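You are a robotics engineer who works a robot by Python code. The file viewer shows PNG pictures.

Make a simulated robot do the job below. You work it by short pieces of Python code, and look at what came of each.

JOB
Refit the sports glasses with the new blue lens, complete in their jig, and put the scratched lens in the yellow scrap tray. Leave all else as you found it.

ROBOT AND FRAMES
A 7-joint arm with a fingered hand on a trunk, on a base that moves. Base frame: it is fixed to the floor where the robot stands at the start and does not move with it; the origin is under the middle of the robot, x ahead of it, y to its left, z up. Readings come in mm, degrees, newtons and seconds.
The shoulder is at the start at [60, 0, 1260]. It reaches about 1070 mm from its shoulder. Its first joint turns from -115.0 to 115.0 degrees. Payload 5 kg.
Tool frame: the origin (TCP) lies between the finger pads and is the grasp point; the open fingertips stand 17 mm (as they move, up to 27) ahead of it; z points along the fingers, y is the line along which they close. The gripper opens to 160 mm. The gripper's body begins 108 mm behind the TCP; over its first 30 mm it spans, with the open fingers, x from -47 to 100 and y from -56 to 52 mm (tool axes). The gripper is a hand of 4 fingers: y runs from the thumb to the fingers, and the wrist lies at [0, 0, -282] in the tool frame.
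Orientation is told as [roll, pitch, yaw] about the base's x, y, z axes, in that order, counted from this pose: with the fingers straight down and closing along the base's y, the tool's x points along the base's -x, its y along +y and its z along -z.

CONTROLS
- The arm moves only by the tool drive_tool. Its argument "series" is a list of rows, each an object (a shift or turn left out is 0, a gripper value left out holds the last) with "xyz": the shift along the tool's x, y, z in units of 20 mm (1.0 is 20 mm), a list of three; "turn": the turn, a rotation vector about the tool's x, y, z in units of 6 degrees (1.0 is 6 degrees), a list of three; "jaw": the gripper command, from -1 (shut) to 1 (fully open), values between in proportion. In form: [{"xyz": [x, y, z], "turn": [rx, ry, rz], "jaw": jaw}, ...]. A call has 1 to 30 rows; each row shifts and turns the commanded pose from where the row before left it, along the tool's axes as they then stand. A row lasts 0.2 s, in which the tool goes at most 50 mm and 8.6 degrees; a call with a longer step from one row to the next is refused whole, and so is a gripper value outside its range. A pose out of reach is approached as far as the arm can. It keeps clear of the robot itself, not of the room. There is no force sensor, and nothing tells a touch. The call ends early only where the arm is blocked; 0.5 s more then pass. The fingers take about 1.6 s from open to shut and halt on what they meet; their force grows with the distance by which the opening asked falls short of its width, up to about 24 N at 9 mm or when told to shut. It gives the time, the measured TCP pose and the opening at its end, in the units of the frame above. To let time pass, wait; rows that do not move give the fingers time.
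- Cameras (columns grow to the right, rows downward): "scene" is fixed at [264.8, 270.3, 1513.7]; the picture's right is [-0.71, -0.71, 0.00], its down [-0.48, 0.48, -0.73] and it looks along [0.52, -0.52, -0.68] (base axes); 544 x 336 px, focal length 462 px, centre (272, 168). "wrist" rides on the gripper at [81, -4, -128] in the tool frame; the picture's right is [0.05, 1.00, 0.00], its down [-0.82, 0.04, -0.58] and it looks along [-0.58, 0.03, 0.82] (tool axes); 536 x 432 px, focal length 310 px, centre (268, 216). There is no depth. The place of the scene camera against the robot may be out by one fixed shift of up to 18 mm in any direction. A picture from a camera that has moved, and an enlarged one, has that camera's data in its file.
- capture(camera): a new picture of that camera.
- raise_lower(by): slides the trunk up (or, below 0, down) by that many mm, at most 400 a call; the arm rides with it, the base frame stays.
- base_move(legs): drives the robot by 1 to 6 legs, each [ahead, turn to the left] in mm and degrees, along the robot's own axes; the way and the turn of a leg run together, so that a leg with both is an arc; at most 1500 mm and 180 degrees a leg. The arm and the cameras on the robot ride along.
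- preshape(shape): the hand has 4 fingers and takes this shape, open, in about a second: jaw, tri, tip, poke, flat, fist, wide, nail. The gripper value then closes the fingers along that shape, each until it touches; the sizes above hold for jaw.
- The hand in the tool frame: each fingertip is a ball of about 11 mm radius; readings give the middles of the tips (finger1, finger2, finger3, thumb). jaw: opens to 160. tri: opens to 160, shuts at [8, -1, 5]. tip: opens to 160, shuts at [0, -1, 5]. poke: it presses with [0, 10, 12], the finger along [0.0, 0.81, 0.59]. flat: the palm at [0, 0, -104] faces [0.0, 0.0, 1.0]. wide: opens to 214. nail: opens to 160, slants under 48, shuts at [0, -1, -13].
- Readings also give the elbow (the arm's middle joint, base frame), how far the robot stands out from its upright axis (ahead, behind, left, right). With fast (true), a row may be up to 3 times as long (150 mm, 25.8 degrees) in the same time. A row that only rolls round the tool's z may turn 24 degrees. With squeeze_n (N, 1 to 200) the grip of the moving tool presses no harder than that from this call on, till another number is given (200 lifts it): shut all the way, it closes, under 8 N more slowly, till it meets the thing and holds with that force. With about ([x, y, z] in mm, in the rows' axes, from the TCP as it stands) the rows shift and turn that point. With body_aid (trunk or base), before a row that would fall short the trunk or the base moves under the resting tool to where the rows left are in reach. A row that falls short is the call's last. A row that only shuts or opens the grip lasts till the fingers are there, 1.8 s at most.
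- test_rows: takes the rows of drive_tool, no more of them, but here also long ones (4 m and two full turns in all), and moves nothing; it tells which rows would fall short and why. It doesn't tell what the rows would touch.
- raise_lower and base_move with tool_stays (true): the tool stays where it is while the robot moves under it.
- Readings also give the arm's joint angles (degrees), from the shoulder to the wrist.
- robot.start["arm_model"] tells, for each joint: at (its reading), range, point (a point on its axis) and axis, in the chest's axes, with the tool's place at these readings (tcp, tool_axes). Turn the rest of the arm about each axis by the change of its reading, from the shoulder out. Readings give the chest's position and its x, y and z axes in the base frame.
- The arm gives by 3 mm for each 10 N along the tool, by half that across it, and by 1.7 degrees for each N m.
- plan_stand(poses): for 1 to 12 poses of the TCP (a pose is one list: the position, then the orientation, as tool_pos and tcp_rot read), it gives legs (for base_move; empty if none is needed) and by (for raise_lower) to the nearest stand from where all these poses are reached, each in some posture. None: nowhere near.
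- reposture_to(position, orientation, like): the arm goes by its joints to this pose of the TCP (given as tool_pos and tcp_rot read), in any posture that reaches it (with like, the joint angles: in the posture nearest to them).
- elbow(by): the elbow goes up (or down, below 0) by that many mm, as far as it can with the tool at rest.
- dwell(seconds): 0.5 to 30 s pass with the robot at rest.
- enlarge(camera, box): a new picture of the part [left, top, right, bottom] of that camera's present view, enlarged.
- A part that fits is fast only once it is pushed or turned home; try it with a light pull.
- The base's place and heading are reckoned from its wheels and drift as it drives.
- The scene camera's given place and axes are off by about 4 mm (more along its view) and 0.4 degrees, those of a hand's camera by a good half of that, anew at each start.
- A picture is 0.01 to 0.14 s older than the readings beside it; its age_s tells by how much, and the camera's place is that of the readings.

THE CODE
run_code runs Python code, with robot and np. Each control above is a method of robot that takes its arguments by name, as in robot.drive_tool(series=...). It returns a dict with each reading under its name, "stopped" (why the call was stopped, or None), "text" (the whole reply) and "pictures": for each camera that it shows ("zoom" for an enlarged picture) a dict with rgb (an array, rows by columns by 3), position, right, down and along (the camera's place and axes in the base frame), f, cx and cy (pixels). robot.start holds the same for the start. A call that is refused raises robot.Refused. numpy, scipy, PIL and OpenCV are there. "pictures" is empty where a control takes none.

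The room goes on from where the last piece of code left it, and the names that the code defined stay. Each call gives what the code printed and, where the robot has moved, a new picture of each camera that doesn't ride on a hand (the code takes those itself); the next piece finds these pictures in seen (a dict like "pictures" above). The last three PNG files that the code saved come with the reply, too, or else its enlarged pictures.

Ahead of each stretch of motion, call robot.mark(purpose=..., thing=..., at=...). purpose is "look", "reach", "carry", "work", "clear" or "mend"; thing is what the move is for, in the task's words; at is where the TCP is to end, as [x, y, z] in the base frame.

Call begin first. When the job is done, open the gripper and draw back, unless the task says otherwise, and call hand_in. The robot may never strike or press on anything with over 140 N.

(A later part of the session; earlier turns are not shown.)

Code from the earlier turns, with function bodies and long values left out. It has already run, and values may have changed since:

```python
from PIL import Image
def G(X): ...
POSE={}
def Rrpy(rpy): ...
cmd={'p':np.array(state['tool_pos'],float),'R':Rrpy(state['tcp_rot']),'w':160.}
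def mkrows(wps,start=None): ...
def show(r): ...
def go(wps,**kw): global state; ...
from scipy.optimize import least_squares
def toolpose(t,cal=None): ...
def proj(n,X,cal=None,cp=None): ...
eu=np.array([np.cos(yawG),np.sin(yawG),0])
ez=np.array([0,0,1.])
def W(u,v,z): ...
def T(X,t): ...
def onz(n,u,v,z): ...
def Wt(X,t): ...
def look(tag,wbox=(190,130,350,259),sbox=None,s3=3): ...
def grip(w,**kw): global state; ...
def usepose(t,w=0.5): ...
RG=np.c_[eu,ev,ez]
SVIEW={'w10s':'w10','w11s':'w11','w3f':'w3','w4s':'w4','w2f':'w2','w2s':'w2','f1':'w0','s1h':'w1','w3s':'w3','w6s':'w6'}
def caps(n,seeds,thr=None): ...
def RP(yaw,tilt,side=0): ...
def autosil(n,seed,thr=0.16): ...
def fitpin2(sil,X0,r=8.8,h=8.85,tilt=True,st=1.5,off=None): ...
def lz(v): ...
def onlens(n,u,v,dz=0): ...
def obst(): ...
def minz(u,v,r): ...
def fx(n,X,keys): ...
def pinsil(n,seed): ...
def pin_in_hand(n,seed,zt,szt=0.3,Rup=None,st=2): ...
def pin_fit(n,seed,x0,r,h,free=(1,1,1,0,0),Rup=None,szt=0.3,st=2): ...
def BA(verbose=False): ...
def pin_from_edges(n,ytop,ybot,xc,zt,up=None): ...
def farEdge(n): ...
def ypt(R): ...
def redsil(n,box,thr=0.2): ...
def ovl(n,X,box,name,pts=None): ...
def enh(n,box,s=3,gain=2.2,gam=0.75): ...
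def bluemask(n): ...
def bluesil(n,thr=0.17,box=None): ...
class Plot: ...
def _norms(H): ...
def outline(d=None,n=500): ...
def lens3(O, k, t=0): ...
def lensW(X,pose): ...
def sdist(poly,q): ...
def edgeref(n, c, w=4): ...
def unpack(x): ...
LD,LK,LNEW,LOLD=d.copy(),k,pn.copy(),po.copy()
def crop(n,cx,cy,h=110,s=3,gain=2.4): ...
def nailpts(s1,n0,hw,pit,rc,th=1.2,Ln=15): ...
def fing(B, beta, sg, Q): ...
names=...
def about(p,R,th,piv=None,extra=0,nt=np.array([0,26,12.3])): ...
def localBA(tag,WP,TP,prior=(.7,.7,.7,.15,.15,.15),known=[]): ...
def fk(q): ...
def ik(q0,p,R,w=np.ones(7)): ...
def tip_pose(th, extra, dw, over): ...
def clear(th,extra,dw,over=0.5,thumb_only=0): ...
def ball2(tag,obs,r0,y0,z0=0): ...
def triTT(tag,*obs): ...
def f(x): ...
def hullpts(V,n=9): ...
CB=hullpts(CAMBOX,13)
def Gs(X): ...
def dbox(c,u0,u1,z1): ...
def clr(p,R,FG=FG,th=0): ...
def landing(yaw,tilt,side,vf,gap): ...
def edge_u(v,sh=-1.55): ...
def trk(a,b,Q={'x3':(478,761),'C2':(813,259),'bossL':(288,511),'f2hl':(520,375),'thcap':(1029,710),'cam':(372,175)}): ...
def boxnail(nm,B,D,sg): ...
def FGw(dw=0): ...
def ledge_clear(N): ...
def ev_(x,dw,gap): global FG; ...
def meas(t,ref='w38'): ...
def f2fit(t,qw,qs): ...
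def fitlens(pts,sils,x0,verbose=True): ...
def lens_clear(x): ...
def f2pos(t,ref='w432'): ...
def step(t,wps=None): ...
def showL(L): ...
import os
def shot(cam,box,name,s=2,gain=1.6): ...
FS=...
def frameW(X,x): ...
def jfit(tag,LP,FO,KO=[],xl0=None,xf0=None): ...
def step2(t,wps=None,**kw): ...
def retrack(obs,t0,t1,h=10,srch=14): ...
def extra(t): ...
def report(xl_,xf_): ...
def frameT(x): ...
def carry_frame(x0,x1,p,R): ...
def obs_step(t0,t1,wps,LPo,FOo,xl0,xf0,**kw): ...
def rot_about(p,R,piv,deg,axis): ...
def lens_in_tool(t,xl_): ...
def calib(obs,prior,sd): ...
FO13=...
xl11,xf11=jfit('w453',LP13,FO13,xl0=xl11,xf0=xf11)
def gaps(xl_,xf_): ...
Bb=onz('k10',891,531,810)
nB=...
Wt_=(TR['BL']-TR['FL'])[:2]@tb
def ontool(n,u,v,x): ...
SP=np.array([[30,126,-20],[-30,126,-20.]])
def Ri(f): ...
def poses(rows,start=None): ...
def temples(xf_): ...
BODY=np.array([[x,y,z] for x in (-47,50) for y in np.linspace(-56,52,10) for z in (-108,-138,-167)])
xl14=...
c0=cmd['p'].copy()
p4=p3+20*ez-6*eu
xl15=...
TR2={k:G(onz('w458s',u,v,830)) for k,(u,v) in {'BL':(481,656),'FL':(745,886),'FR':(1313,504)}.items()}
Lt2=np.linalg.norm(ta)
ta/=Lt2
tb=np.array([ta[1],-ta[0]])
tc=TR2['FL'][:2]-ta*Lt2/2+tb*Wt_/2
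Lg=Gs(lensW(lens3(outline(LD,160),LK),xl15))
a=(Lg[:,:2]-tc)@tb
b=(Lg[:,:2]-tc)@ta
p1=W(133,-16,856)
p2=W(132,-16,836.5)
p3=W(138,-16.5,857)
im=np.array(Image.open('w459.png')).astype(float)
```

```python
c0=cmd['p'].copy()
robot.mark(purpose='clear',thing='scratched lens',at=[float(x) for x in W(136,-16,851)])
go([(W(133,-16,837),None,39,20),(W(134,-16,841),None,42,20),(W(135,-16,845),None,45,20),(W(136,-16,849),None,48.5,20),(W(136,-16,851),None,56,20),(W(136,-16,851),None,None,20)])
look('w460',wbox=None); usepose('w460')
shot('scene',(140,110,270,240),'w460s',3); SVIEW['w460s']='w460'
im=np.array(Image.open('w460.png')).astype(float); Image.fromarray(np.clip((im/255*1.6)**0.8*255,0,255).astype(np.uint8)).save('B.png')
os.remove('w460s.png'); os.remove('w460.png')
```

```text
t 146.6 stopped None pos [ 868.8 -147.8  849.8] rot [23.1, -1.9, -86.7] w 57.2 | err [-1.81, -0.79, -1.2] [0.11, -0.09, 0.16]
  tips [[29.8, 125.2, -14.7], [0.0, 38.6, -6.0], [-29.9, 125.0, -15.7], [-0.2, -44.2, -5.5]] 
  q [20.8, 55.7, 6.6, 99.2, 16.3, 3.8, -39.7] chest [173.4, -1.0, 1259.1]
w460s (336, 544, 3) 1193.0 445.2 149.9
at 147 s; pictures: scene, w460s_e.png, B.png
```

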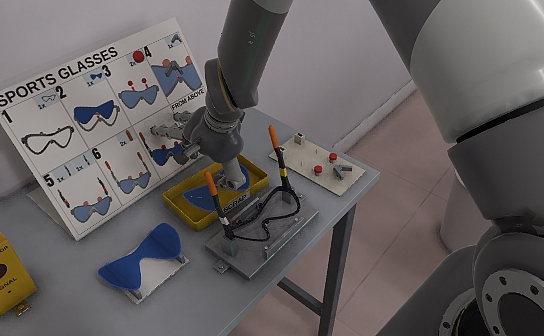

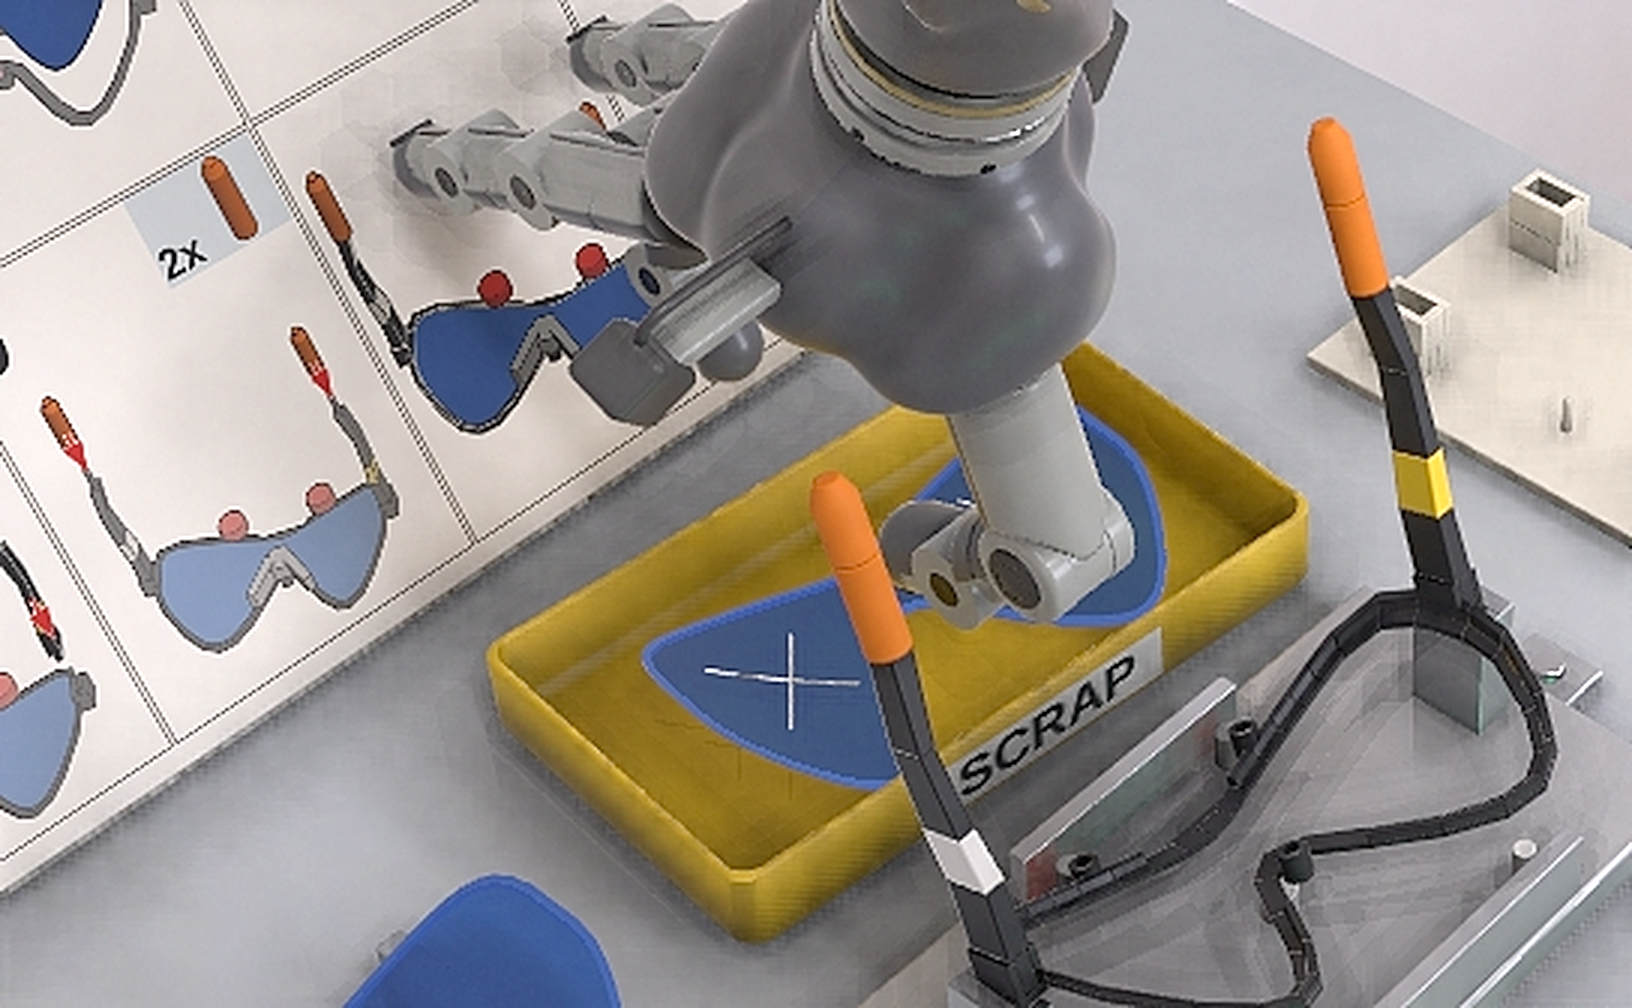

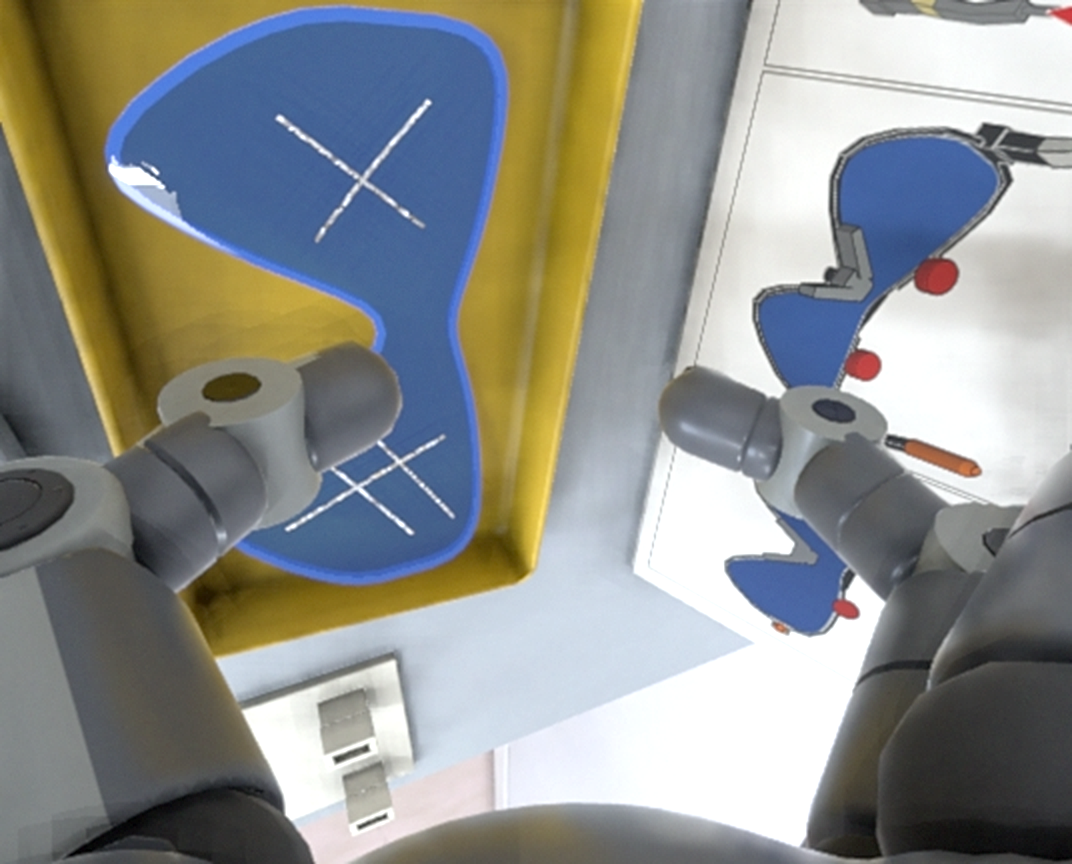

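```python
nbw=frameW([-44.3,0.5,834.6],xf11); print(G(nbw))
robot.mark(purpose='mend',thing='frame back into its jig',at=[float(x) for x in W(-47,0.5,878)])
wps=[(W(122,-14,880),RP(-1,19,-1.5),None,20),(W(80,-6,902),RP(0,10,-1),None,25),(W(30,0,905),RP(0,2,0),None,26)]
rows,_=mkrows(wps)
TP_=temples(xf11)
for i,(p,R) in enumerate(poses(rows)):
    if i%2: print(G(p),[round(float(np.linalg.norm((p+X@R.T)[:,None]-TP_[None],axis=2).min()-6.5),0) for X in (CB,BODY,SP)],round(float(((p+SP@R.T-Bb)@nB).min()-14)))
print(CB.min(0),CB.max(0))
```

```text
[-48.38   0.57 844.36]
[129.  -15.  865.5] [50.0, 23.0, 232.0] 21
[122. -14. 880.] [53.0, 21.0, 225.0] 30
[101. -10. 891.] [47.0, 22.0, 210.0] 46
[ 80.  -6. 902.] [46.0, 25.0, 194.0] 62
[ 55.   -3.  903.5] [40.0, 30.0, 175.0] 78
[ 30.   0. 905.] [40.0, 33.0, 158.0] 95
[  78.2   -11.69 -158.63] [ 105.53    5.35 -130.35]
at 147 s; pictures: none, as the robot has not moved
```

```python
go(wps)
r=robot.preshape(shape='tip'); state=r; cmd['w']=160; show(r)
go([(W(-20,0.3,898),RP(0,0,0),90,18),(W(-46,0.5,886),None,40,14),(W(-47,0.5,872),None,24,7),(W(-47,0.5,872),None,None,7)])
look('w461',wbox=(190,130,350,259),sbox=(222,190,312,246)); SVIEW['w461s']='w461'; usepose('w461')
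extra('w461')
im=np.array(Image.open('w461.png')).astype(float); Image.fromarray(np.clip((im/255*1.6)**0.8*255,0,255).astype(np.uint8)).save('B.png')
for n in ('w461a.png','w461s.png'): Image.open(n).copy().save(n)
```

```text
t 148.7 stopped None pos [ 763.7 -140.4  903.9] rot [1.9, 0.1, -85.0] w 56.4 | err [0.08, -0.09, -1.1] [0.09, 0.11, 0.0]
  tips [[29.8, 125.2, -14.7], [0.0, 38.6, -6.0], [-29.9, 125.0, -15.7], [-0.2, -41.0, -8.0]] 
  q [5.6, 46.3, -12.1, 103.7, 10.0, 35.1, -44.2] chest [172.5, -1.2, 1261.3]
t 149.6 stopped None pos [ 763.9 -140.5  903.7] rot [1.8, 0.1, -85.0] w 159.8 | err [0.28, -0.19, -1.3] [0.08, 0.21, 0.0]
  tips [[29.8, 125.2, -14.7], [0.1, 90.2, 7.3], [-29.9, 125.0, -15.7], [0.5, -90.8, 4.5]] 
  q [5.6, 46.4, -12.2, 103.5, 9.9, 35.2, -44.2] chest [172.4, -1.0, 1261.3]
t 152.1 stopped None pos [ 685.7 -146.7  871.1] rot [0.1, 0.2, -84.9] w 35.0 | err [-1.16, -0.18, -0.9] [0.21, -0.08, 0.1]
  tips [[29.8, 125.2, -14.7], [0.1, 23.8, 6.1], [-29.7, 124.3, -14.8], [-0.4, -34.9, 3.3]] 
  q [10.0, 45.4, -9.4, 114.7, 13.0, 24.7, -45.8] chest [172.4, -1.0, 1261.3]
w461a (432, 536, 3) 1039.8 261.3 288.0
w461s (336, 544, 3) 2769.5 302.0 -132.0
w461t (336, 544, 3) 912.3 285.8 94.9
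w461u (336, 544, 3) 4185.0 516.8 -489.3
at 152 s; pictures: scene, B.png, w461a.png, w461s.png
```

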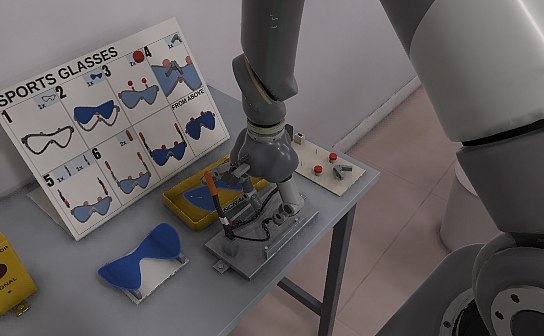

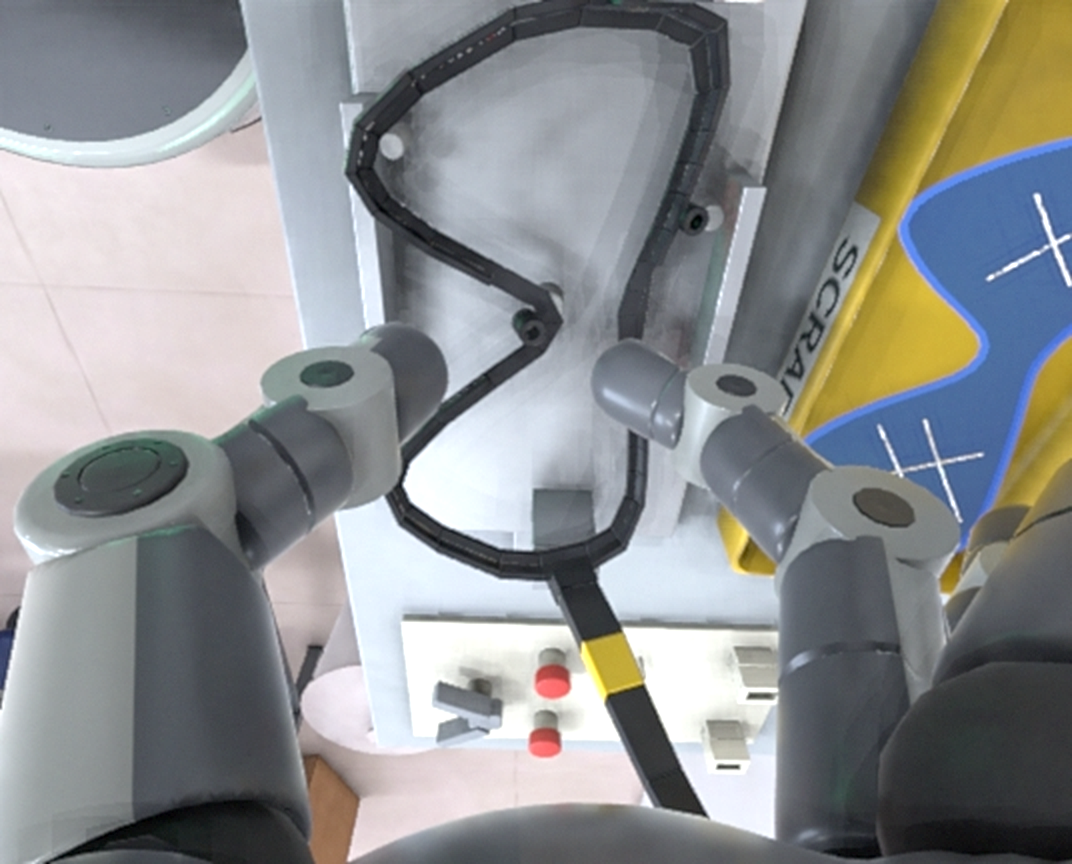

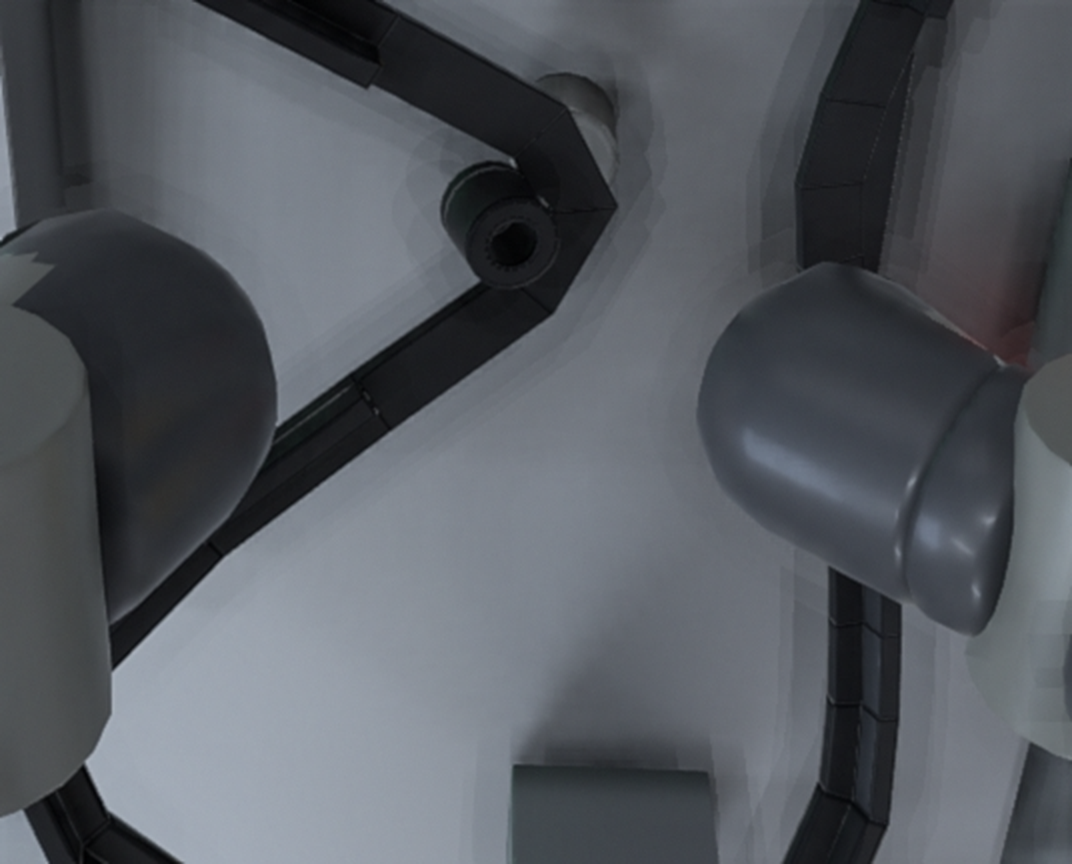

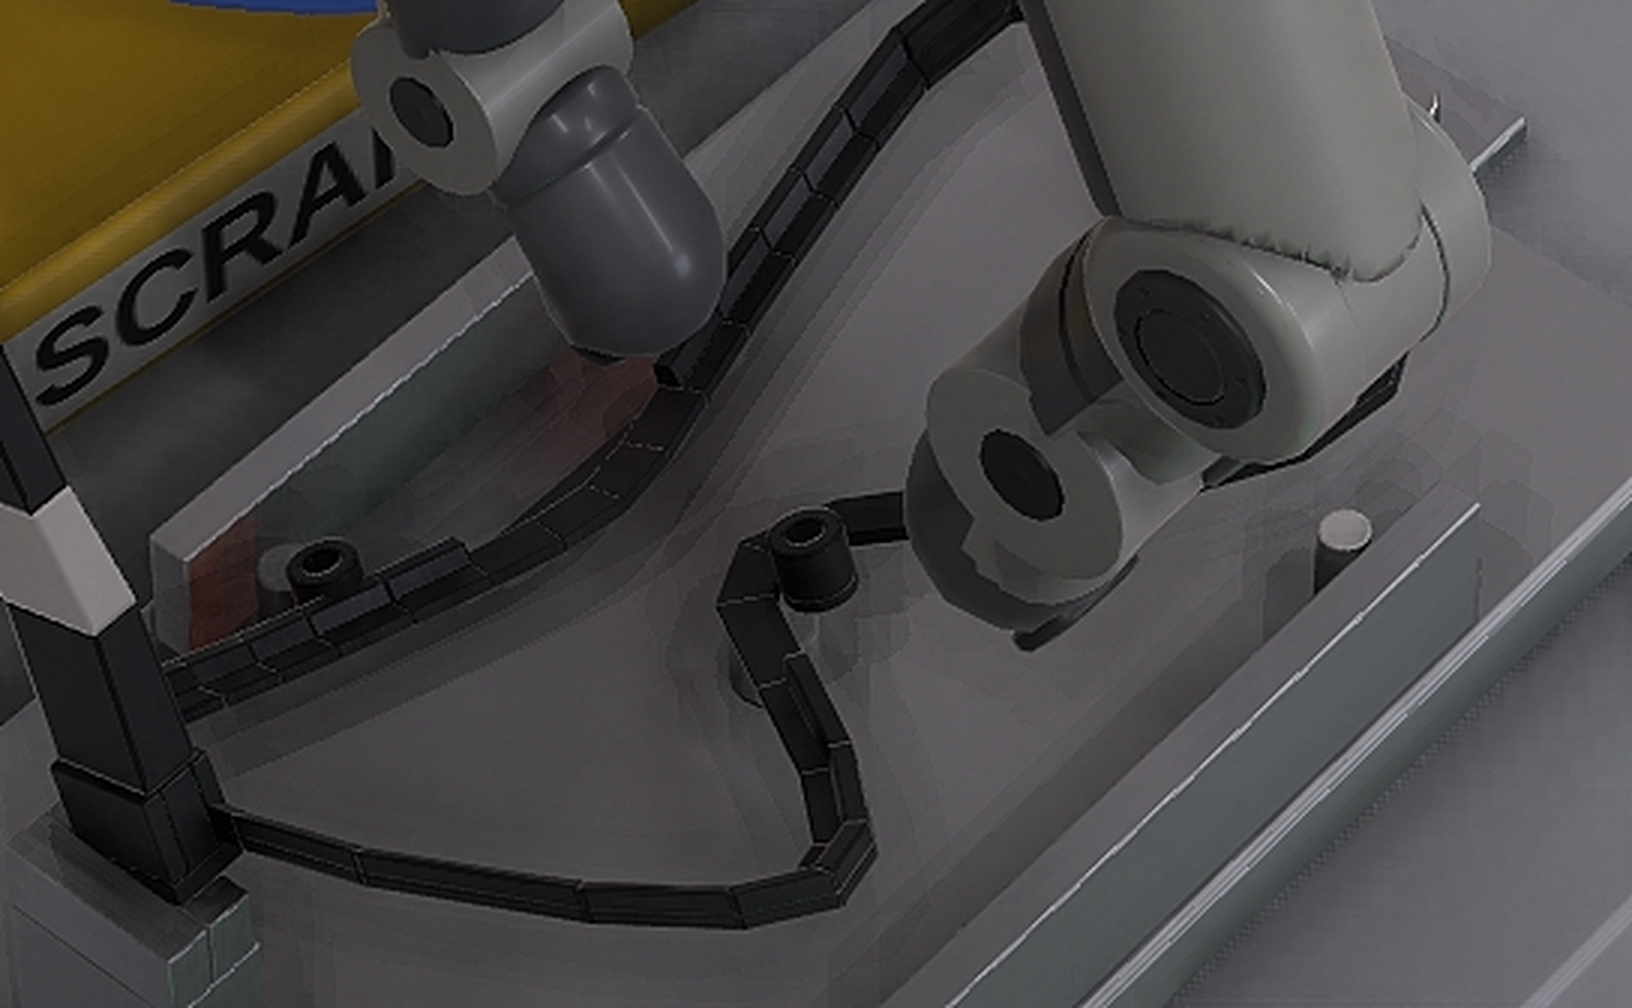

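```python
print(caps('w461a',[(512,243,22)]),caps('w461s',[(806,531,15),(322,561,15)]))
WP={'nb':[('w461a',512,243.5),('w461s',806,531)],'pl':[('w461',697,220),('w461s',322,561)],'vx0':[('w461a',615,208),('w461s',741,541)],'vx1':[('w461a',569,106),('w461s',718,602)],'postL':[('w461',391,146),('w461u',1390,702)],'wallLB':[('w461',765,189),('w461s',151,538)],'wallLF':[('w461',743,188),('w461s',187,561)],'fwL':[('w461',341,103),('w461u',1418,843)],'rimend':[('w461a',367,87),('w461s',808,653)]}
TP={'thdip':[('w461',326,374),('w461s',1022,475)],'f2dip':[('w461',736,385),('w461s',421,112)],'thpip':[('w461',121,474),('w461s',1188,350)]}
o=localBA('w461',WP,TP,prior=(1.,1.,1.,.2,.2,.2))
FO15=[('nb','w461a',512,243.5),('nb','w461s',806,531),('pl','w461',697,220),('pl','w461s',322,561),('tl','w453t',473,309),('r3','w453u',1305,535),('h2','w453u',402,335),('r1','w453u',731,469)]+[x for x in FO13 if x[:2]==('pr','w453s')]
def ffit(FO,x0):
    s=least_squares(lambda x:np.concatenate([(proj(n,frameW(FS[k],x))-(u,v))/(2 if k[0]!='t' else 4) for k,n,u,v in FO]),x0,loss='soft_l1'); print('frame',s.x,np.round(s.fun*2,0)); return s.x
xf15=ffit(FO15,xf11)
Q,t=frameT(xf15)
for k in ('nb','vx0','vx1','rimend'): print(k,G(Q.T@(W(*o[k])-t)))
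```

```text
[(514.0, 246.0)] [(804.1, 529.9), (320.7, 559.7)]
w461 hand [-47.98   0.45 871.27] cmd [-47.    0.5 872. ] ypt [-0.1  0.2 -0.1] d [-0.39 -0.05 -0.28 -0.14 -0.15 -0.11]
  nb [-48.44   0.32 844.15] [0.1, 0.1]
  pl [ -5.78  30.42 833.86] [1.2, 0.5]
  vx0 [-39.37   0.22 835.93] [1.5, 1.8]
  vx1 [-44.13   9.97 837.81] [1.7, 2.3]
  postL [-86.21  45.25 833.02] [0.7, 0.2]
  wallLB [ 11.2   39.16 832.6 ] [0.5, 0.2]
  wallLF [  5.32  39.54 833.56] [1.9, 0.8]
  fwL [-96.79  54.71 836.09] [0.0, 0.0]
  rimend [-60.6   14.31 846.  ] [0.9, 1.2]
  thdip [ 15.15 -41.79 -25.28] [1.3, 0.6]
  f2dip [ 10.26  43.56 -15.1 ] [0.2, 0.1]
  thpip [ 16.68 -62.6  -59.6 ] [0.8, 0.5]
frame [ 0.07  0.26  5.79 -0.15 18.09  0.07] [-0. -1. -2. -1. -2.  1.  1. -1. -1.  0. -0.  0.  2.  0. -1. -0. -0.  0.]
nb [-44.12   0.12 834.12]
vx0 [-32.94   0.02 829.12]
vx1 [-38.05   9.78 829.46]
rimend [-56.25  14.12 832.14]
at 152 s; pictures: none, as the robot has not moved
```

```python
R0=RP(0,0,0)
f2c=frameW([-30.4,0.1,840.1],xf15); pG=f2c-R0@np.array([0,14.6,0.2]); print(G(f2c),G(pG))
ERR=np.array([-0.8,0.0,-0.6])
pc=pG-RG@ERR
go([(pc+14*ez,None,20,8),(pc+9*ez,None,None,5),(pc+9*ez,None,None,5)],squeeze_n=8)
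look('w462',wbox=(190,130,350,259),sbox=(222,190,312,246)); SVIEW['w462s']='w462'; usepose('w462')
os.remove('w462.png')
```

```text
[-33.54   0.33 845.57] [-48.14   0.33 845.77]
t 153.4 stopped None pos [ 685.7 -149.   854.3] rot [0.1, 0.2, -85.0] w 21.0 | err [-0.84, -2.28, -1.07] [0.23, 0.09, -85.0]
  tips [[30.0, 123.1, -13.3], [-0.1, 20.2, 6.3], [-30.3, 125.0, -15.5], [-0.1, -22.8, 3.8]] 
  q [10.8, 47.5, -8.6, 114.0, 13.7, 22.9, -45.8] chest [172.3, -1.0, 1261.3]
w462a (432, 536, 3) 1039.8 261.3 288.0
w462s (336, 544, 3) 2769.5 302.0 -132.0
at 153 s; pictures: scene, w462a.png, w462s.png
```

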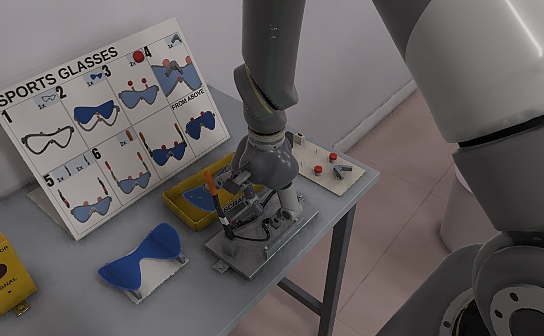

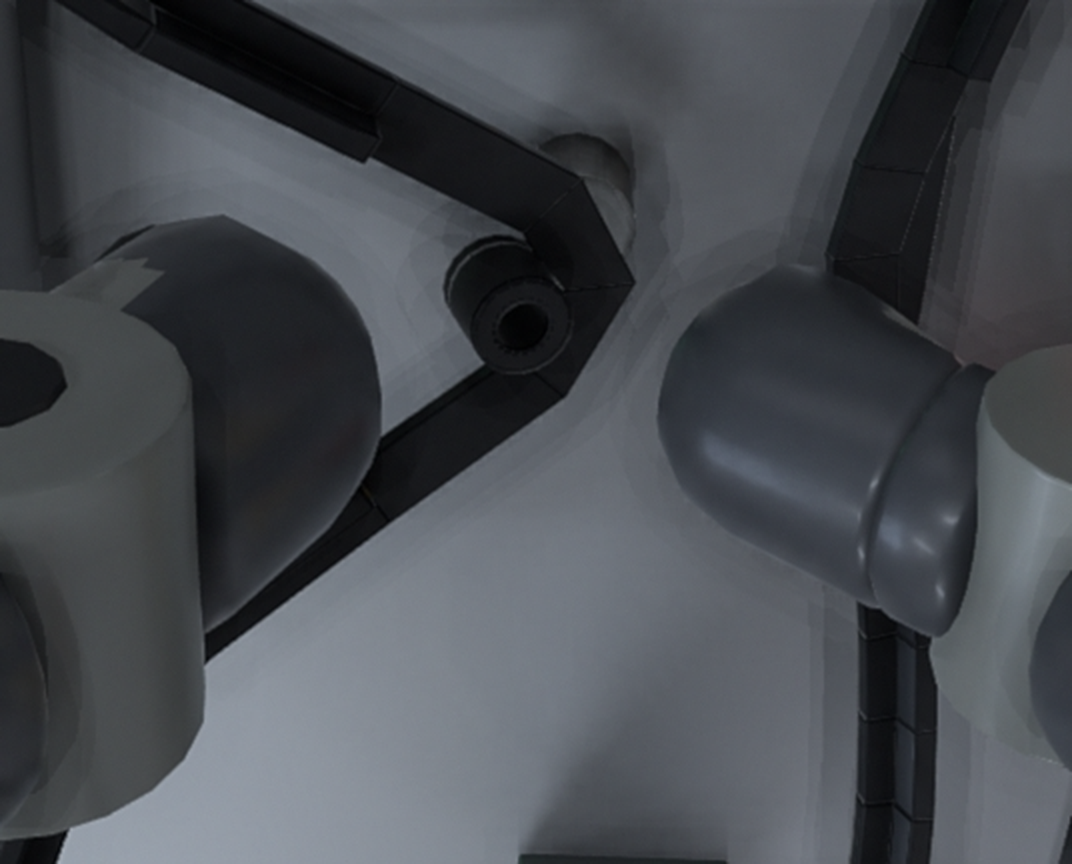

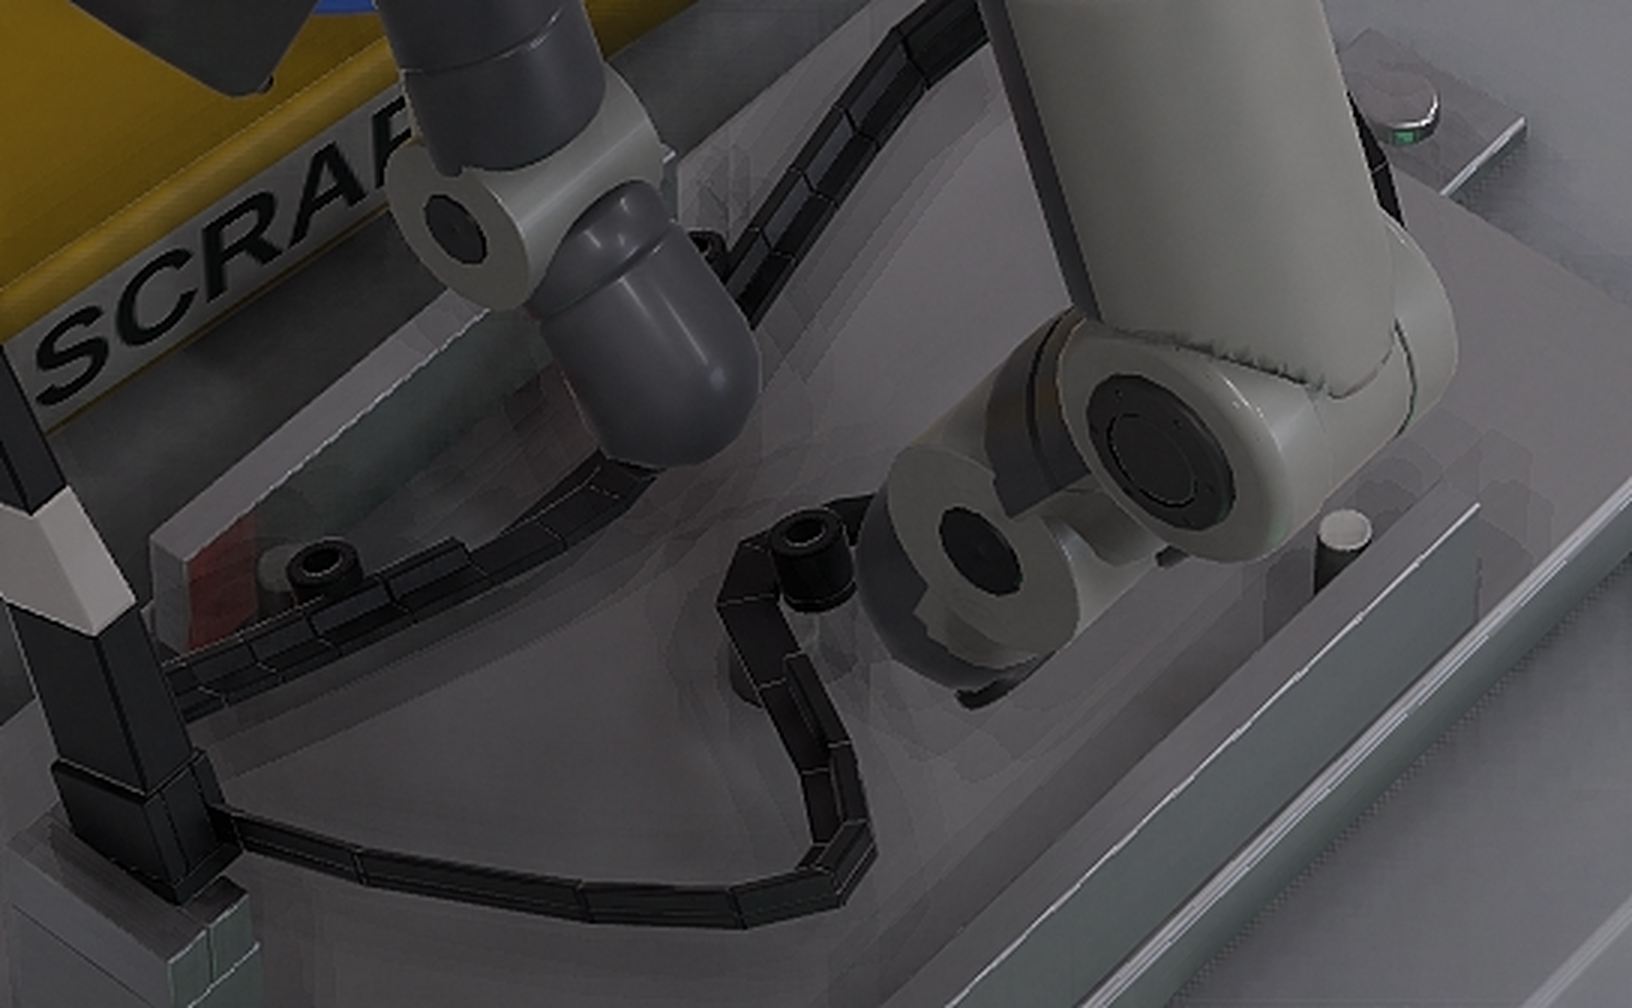

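```python
import types
used={}
for nm,f in list(globals().items()):
    if isinstance(f,types.FunctionType):
        def names(c):
            s=set(c.co_names)
            for k in c.co_consts:
                if isinstance(k,types.CodeType): s|=names(k)
            return s
        for g in names(f.__code__):
            if g in globals() and not callable(globals()[g]) and not isinstance(globals()[g],types.ModuleType): used.setdefault(g,[]).append(nm)
for g,l in used.items(): print(g,type(globals()[g]).__name__,l[:8])
```

```text
robot Robot ['zoom', 'cap', 'go', 'test', 'rd', 'grip', 'pair', 'szoom']
P dict ['zoom', 'reg', 'ray', 'proj', 'cap', 'redmask', 'contour_near', 'img']
G0 ndarray ['G', 'sym', 'W', 'regeo', 'fx']
eu ndarray ['G', 'W', 'fx', 'tip_pose']
ev ndarray ['G', 'sym', 'W', 'npose', 'fx', 'about', 'clear']
cmd dict ['poses', 'mkrows', 'show', 'go', 'snap', 'look', 'grip']
R0 ndarray ['Rrpy', 'rpy']
LOG list ['go']
state dict ['go', 'snap', 'rd', 'look', 'grip', 'fk']
POSE dict ['snap', 'toolpose', 'look', 'usepose', 'handpose', 'localBA']
CAL dict ['toolpose', 'campose', 'BA', 'handpose', 'localBA', 'jfit']
HE_R ndarray ['campose']
SC_p ndarray ['campose']
VIEW dict ['campose', 'BA', 'rayT', 'look', 'fitnose', 'tagof', 'fitpin2', 'pin_in_hand']
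SC_R ndarray ['campose']
HE_t ndarray ['campose']
HE0 ndarray ['BA']
x ndarray ['BA', 'fitpin', 'ballfit', 'fitnose', 'handpose', 'frame_pose', 'fitpin2', 'pin_in_hand']
PT dict ['BA', 'regeo', 'handpose', 'frame_pose', 'FPT', 'jfit']
PRIOR dict ['BA']
TOBS dict ['BA']
HES ndarray ['BA']
OBS dict ['BA', 'add', 'frame_pose']
r_ int ['fitpin', 'fitnose', 'fitpin2', 'pin_in_hand', 'pin_fit', 'pin_from_edges', 'outline', 'fing']
ez ndarray ['W', 'npose', 'ppose', 'fitpin2', 'pin_in_hand', 'pin_fit', 'pin_from_edges']
NP dict ['regeo']
NPG dict ['regeo']
c_ tuple ['regeo', '_norms', 'lens3', 'sdist', 'edgeref', 'nailpts']
Rh ndarray ['npose']
Cn ndarray ['npose']
cf ndarray ['npose']
NW dict ['fitnose']
RG ndarray ['fitnose', 'fitpin2', 'lensW', 'Gs', 'landing', 'frameW', 'frameT', 'gaps']
STEM ndarray ['fitnose']
NS dict ['fitnose']
SVIEW dict ['tagof', 'step', 'step2', 'extra']
FP dict ['F', 'obst']
ct ndarray ['ppose']
Ct ndarray ['ppose']
ue ndarray ['obst']
vv ndarray ['obst']
OB ndarray ['minz']
TAGFP dict ['fx']
FRAMEPTS set ['fx']
H0 ndarray ['outline']
N0 ndarray ['outline']
p ndarray ['onxT']
R ndarray ['onxT']
n str ['onxT']
PIV ndarray ['about', 'clear']
AM dict ['fk']
R0L ndarray ['tip_pose']
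NT ndarray ['tip_pose']
P0L ndarray ['tip_pose']
RES dict ['clear', 'boxnail']
LD ndarray ['clear', 'fitlens', 'lens_clear']
offL ndarray ['clear']
back ndarray ['edge_u']
RIMO ndarray ['clr']
TEM ndarray ['clr']
CB ndarray ['clr']
FG dict ['landing', 'ev_']
nt_ ndarray ['ledge_clear']
o38 dict ['meas']
SCR dict ['fitlens', 'jfit']
LK float64 ['fitlens', 'lens_clear', 'gaps']
L list ['step', 'step2']
SB tuple ['step', 'step2']
PB tuple ['step', 'step2']
H0p ndarray ['frameW', 'frameT']
xl ndarray ['jfit']
FS dict ['jfit', 'report', 'ffit']
R_ ndarray ['ontool']
yD float64 ['Ri']
s0 float64 ['Ri']
y0 float64 ['Ri']
t0_ float64 ['Ri']
at 153 s; pictures: none, as the robot has not moved
```

```python
R0=np.diag([-1.,1,-1]); print(ypt(cmd['R']),Rrpy(state['tcp_rot'])-cmd['R'])
POSE['w462']={'cmdp':cmd['p'].copy(),'cmdR':cmd['R'].copy(),'p':np.array(state['tool_pos']),'R':Rrpy(state['tcp_rot']),'tips':state['fingertips']}; usepose('w462')
WP={'nb':[('w462a',522,325),('w462s',806,531)],'vx0':[('w462a',634,282),('w462s',741,541)],'vx1':[('w462a',583,179),('w462s',718,602)],'rimend':[('w462a',365,162),('w462s',808,653)]}
TP={'f2dip':[('w462',*proj('w462',Wt([10.3,40,-15.3],'w462'))),('w462s',455,229)]}
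o=localBA('w462',WP,{},prior=(1.5,1.5,1.5,.2,.2,.2),known=[('nb',0,-48.44,.2),('nb',1,0.32,.2),('nb',2,844.15,.2)])
print(T(W(*o['nb']),'w462'))
b1=ball2('w462',{'w462a':[(658,410),(690,322),(690,492),(745,277)],'w462s':[(762,385),(735,445),(680,466),(625,452)]},11,20)
b2=ball2('w462',{'w462a':[(381,410),(350,300),(290,245),(355,505)],'w462s':[(857,570),(880,645),(930,685)]},13,-22)
```

```text
[0. 0. 0.] [[ 0. -0.  0.]
 [-0. -0.  0.]
 [ 0.  0.  0.]]
w462 hand [-48.65  -0.88 854.66] cmd [-47.34   0.33 855.37] ypt [0.  0.  0.1] d [-0.78 -0.18 -0.17  0.01  0.01  0.02]
  nb [-48.43   0.33 844.14] [0.2, 0.2]
  vx0 [-39.36   0.33 835.95] [0.8, 1.0]
  vx1 [-44.18   9.81 837.82] [0.5, 0.8]
  rimend [-60.52  14.04 845.81] [0.0, 0.0]
[ 1.19  0.21 10.52]
ball [ 0.09 20.5   1.1  10.13] res [-0.   0.  -0.4  0.4 -0.   0.3 -0.2 -0.6 -0.6  0. ]
ball [ -0.04 -23.59  -0.79  13.59] res [-0.  -0.1 -0.3  0.3 -0.   0.3  0.2  0.4 -0. ]
at 153 s; pictures: none, as the robot has not moved
```

```python
p1=cmd['p']+RG@np.array([0.4,0.9,-8.9])
robot.mark(purpose='mend',thing='frame back into its jig',at=[float(x) for x in p1])
go([(p1+3*ez,None,None,6),(p1,None,None,3)])
grip(0,squeeze_n=8)
def look2(t):
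    look(t,wbox=(190,130,350,259),sbox=(222,190,312,246)); SVIEW[t+'s']=t; usepose(t); extra(t)
    for n in (t+'a.png',t+'s.png',t+'u_e.png'): Image.open(n).copy().save(n)
look2('w463')
```

```text
t 154.3 stopped None pos [ 687.2 -147.1  846.4] rot [0.1, 0.2, -84.9] w 20.6 | err [0.34, -1.31, -0.07] [0.21, -0.08, 0.1]
  tips [[29.9, 121.4, -11.1], [-0.5, 20.9, 5.6], [-30.3, 125.0, -15.5], [-0.1, -22.8, 3.8]] 
  q [11.0, 48.7, -8.2, 113.5, 14.1, 22.1, -45.6] chest [172.5, -1.0, 1261.3]
t 155.8 stopped None pos [ 686.9 -147.2  846.9] rot [0.1, 0.2, -85.0] w 5.1 | err [0.04, -1.41, 0.43] [0.21, -0.08, -0.0]
  tips [[30.3, 112.3, -4.7], [-0.4, 10.4, 6.0], [-30.4, 112.9, -4.3], [0.5, -14.5, 5.1]] 
  q [11.0, 48.6, -8.1, 113.6, 14.1, 22.0, -45.6] chest [172.2, -1.0, 1261.3]
w463a (432, 536, 3) 1039.8 261.3 288.0
w463s (336, 544, 3) 2769.5 302.0 -132.0
w463t (336, 544, 3) 912.3 285.8 94.9
w463u (336, 544, 3) 4185.0 516.8 -489.3
at 156 s; pictures: scene, w463a.png, w463s.png, w463u_e.png
```

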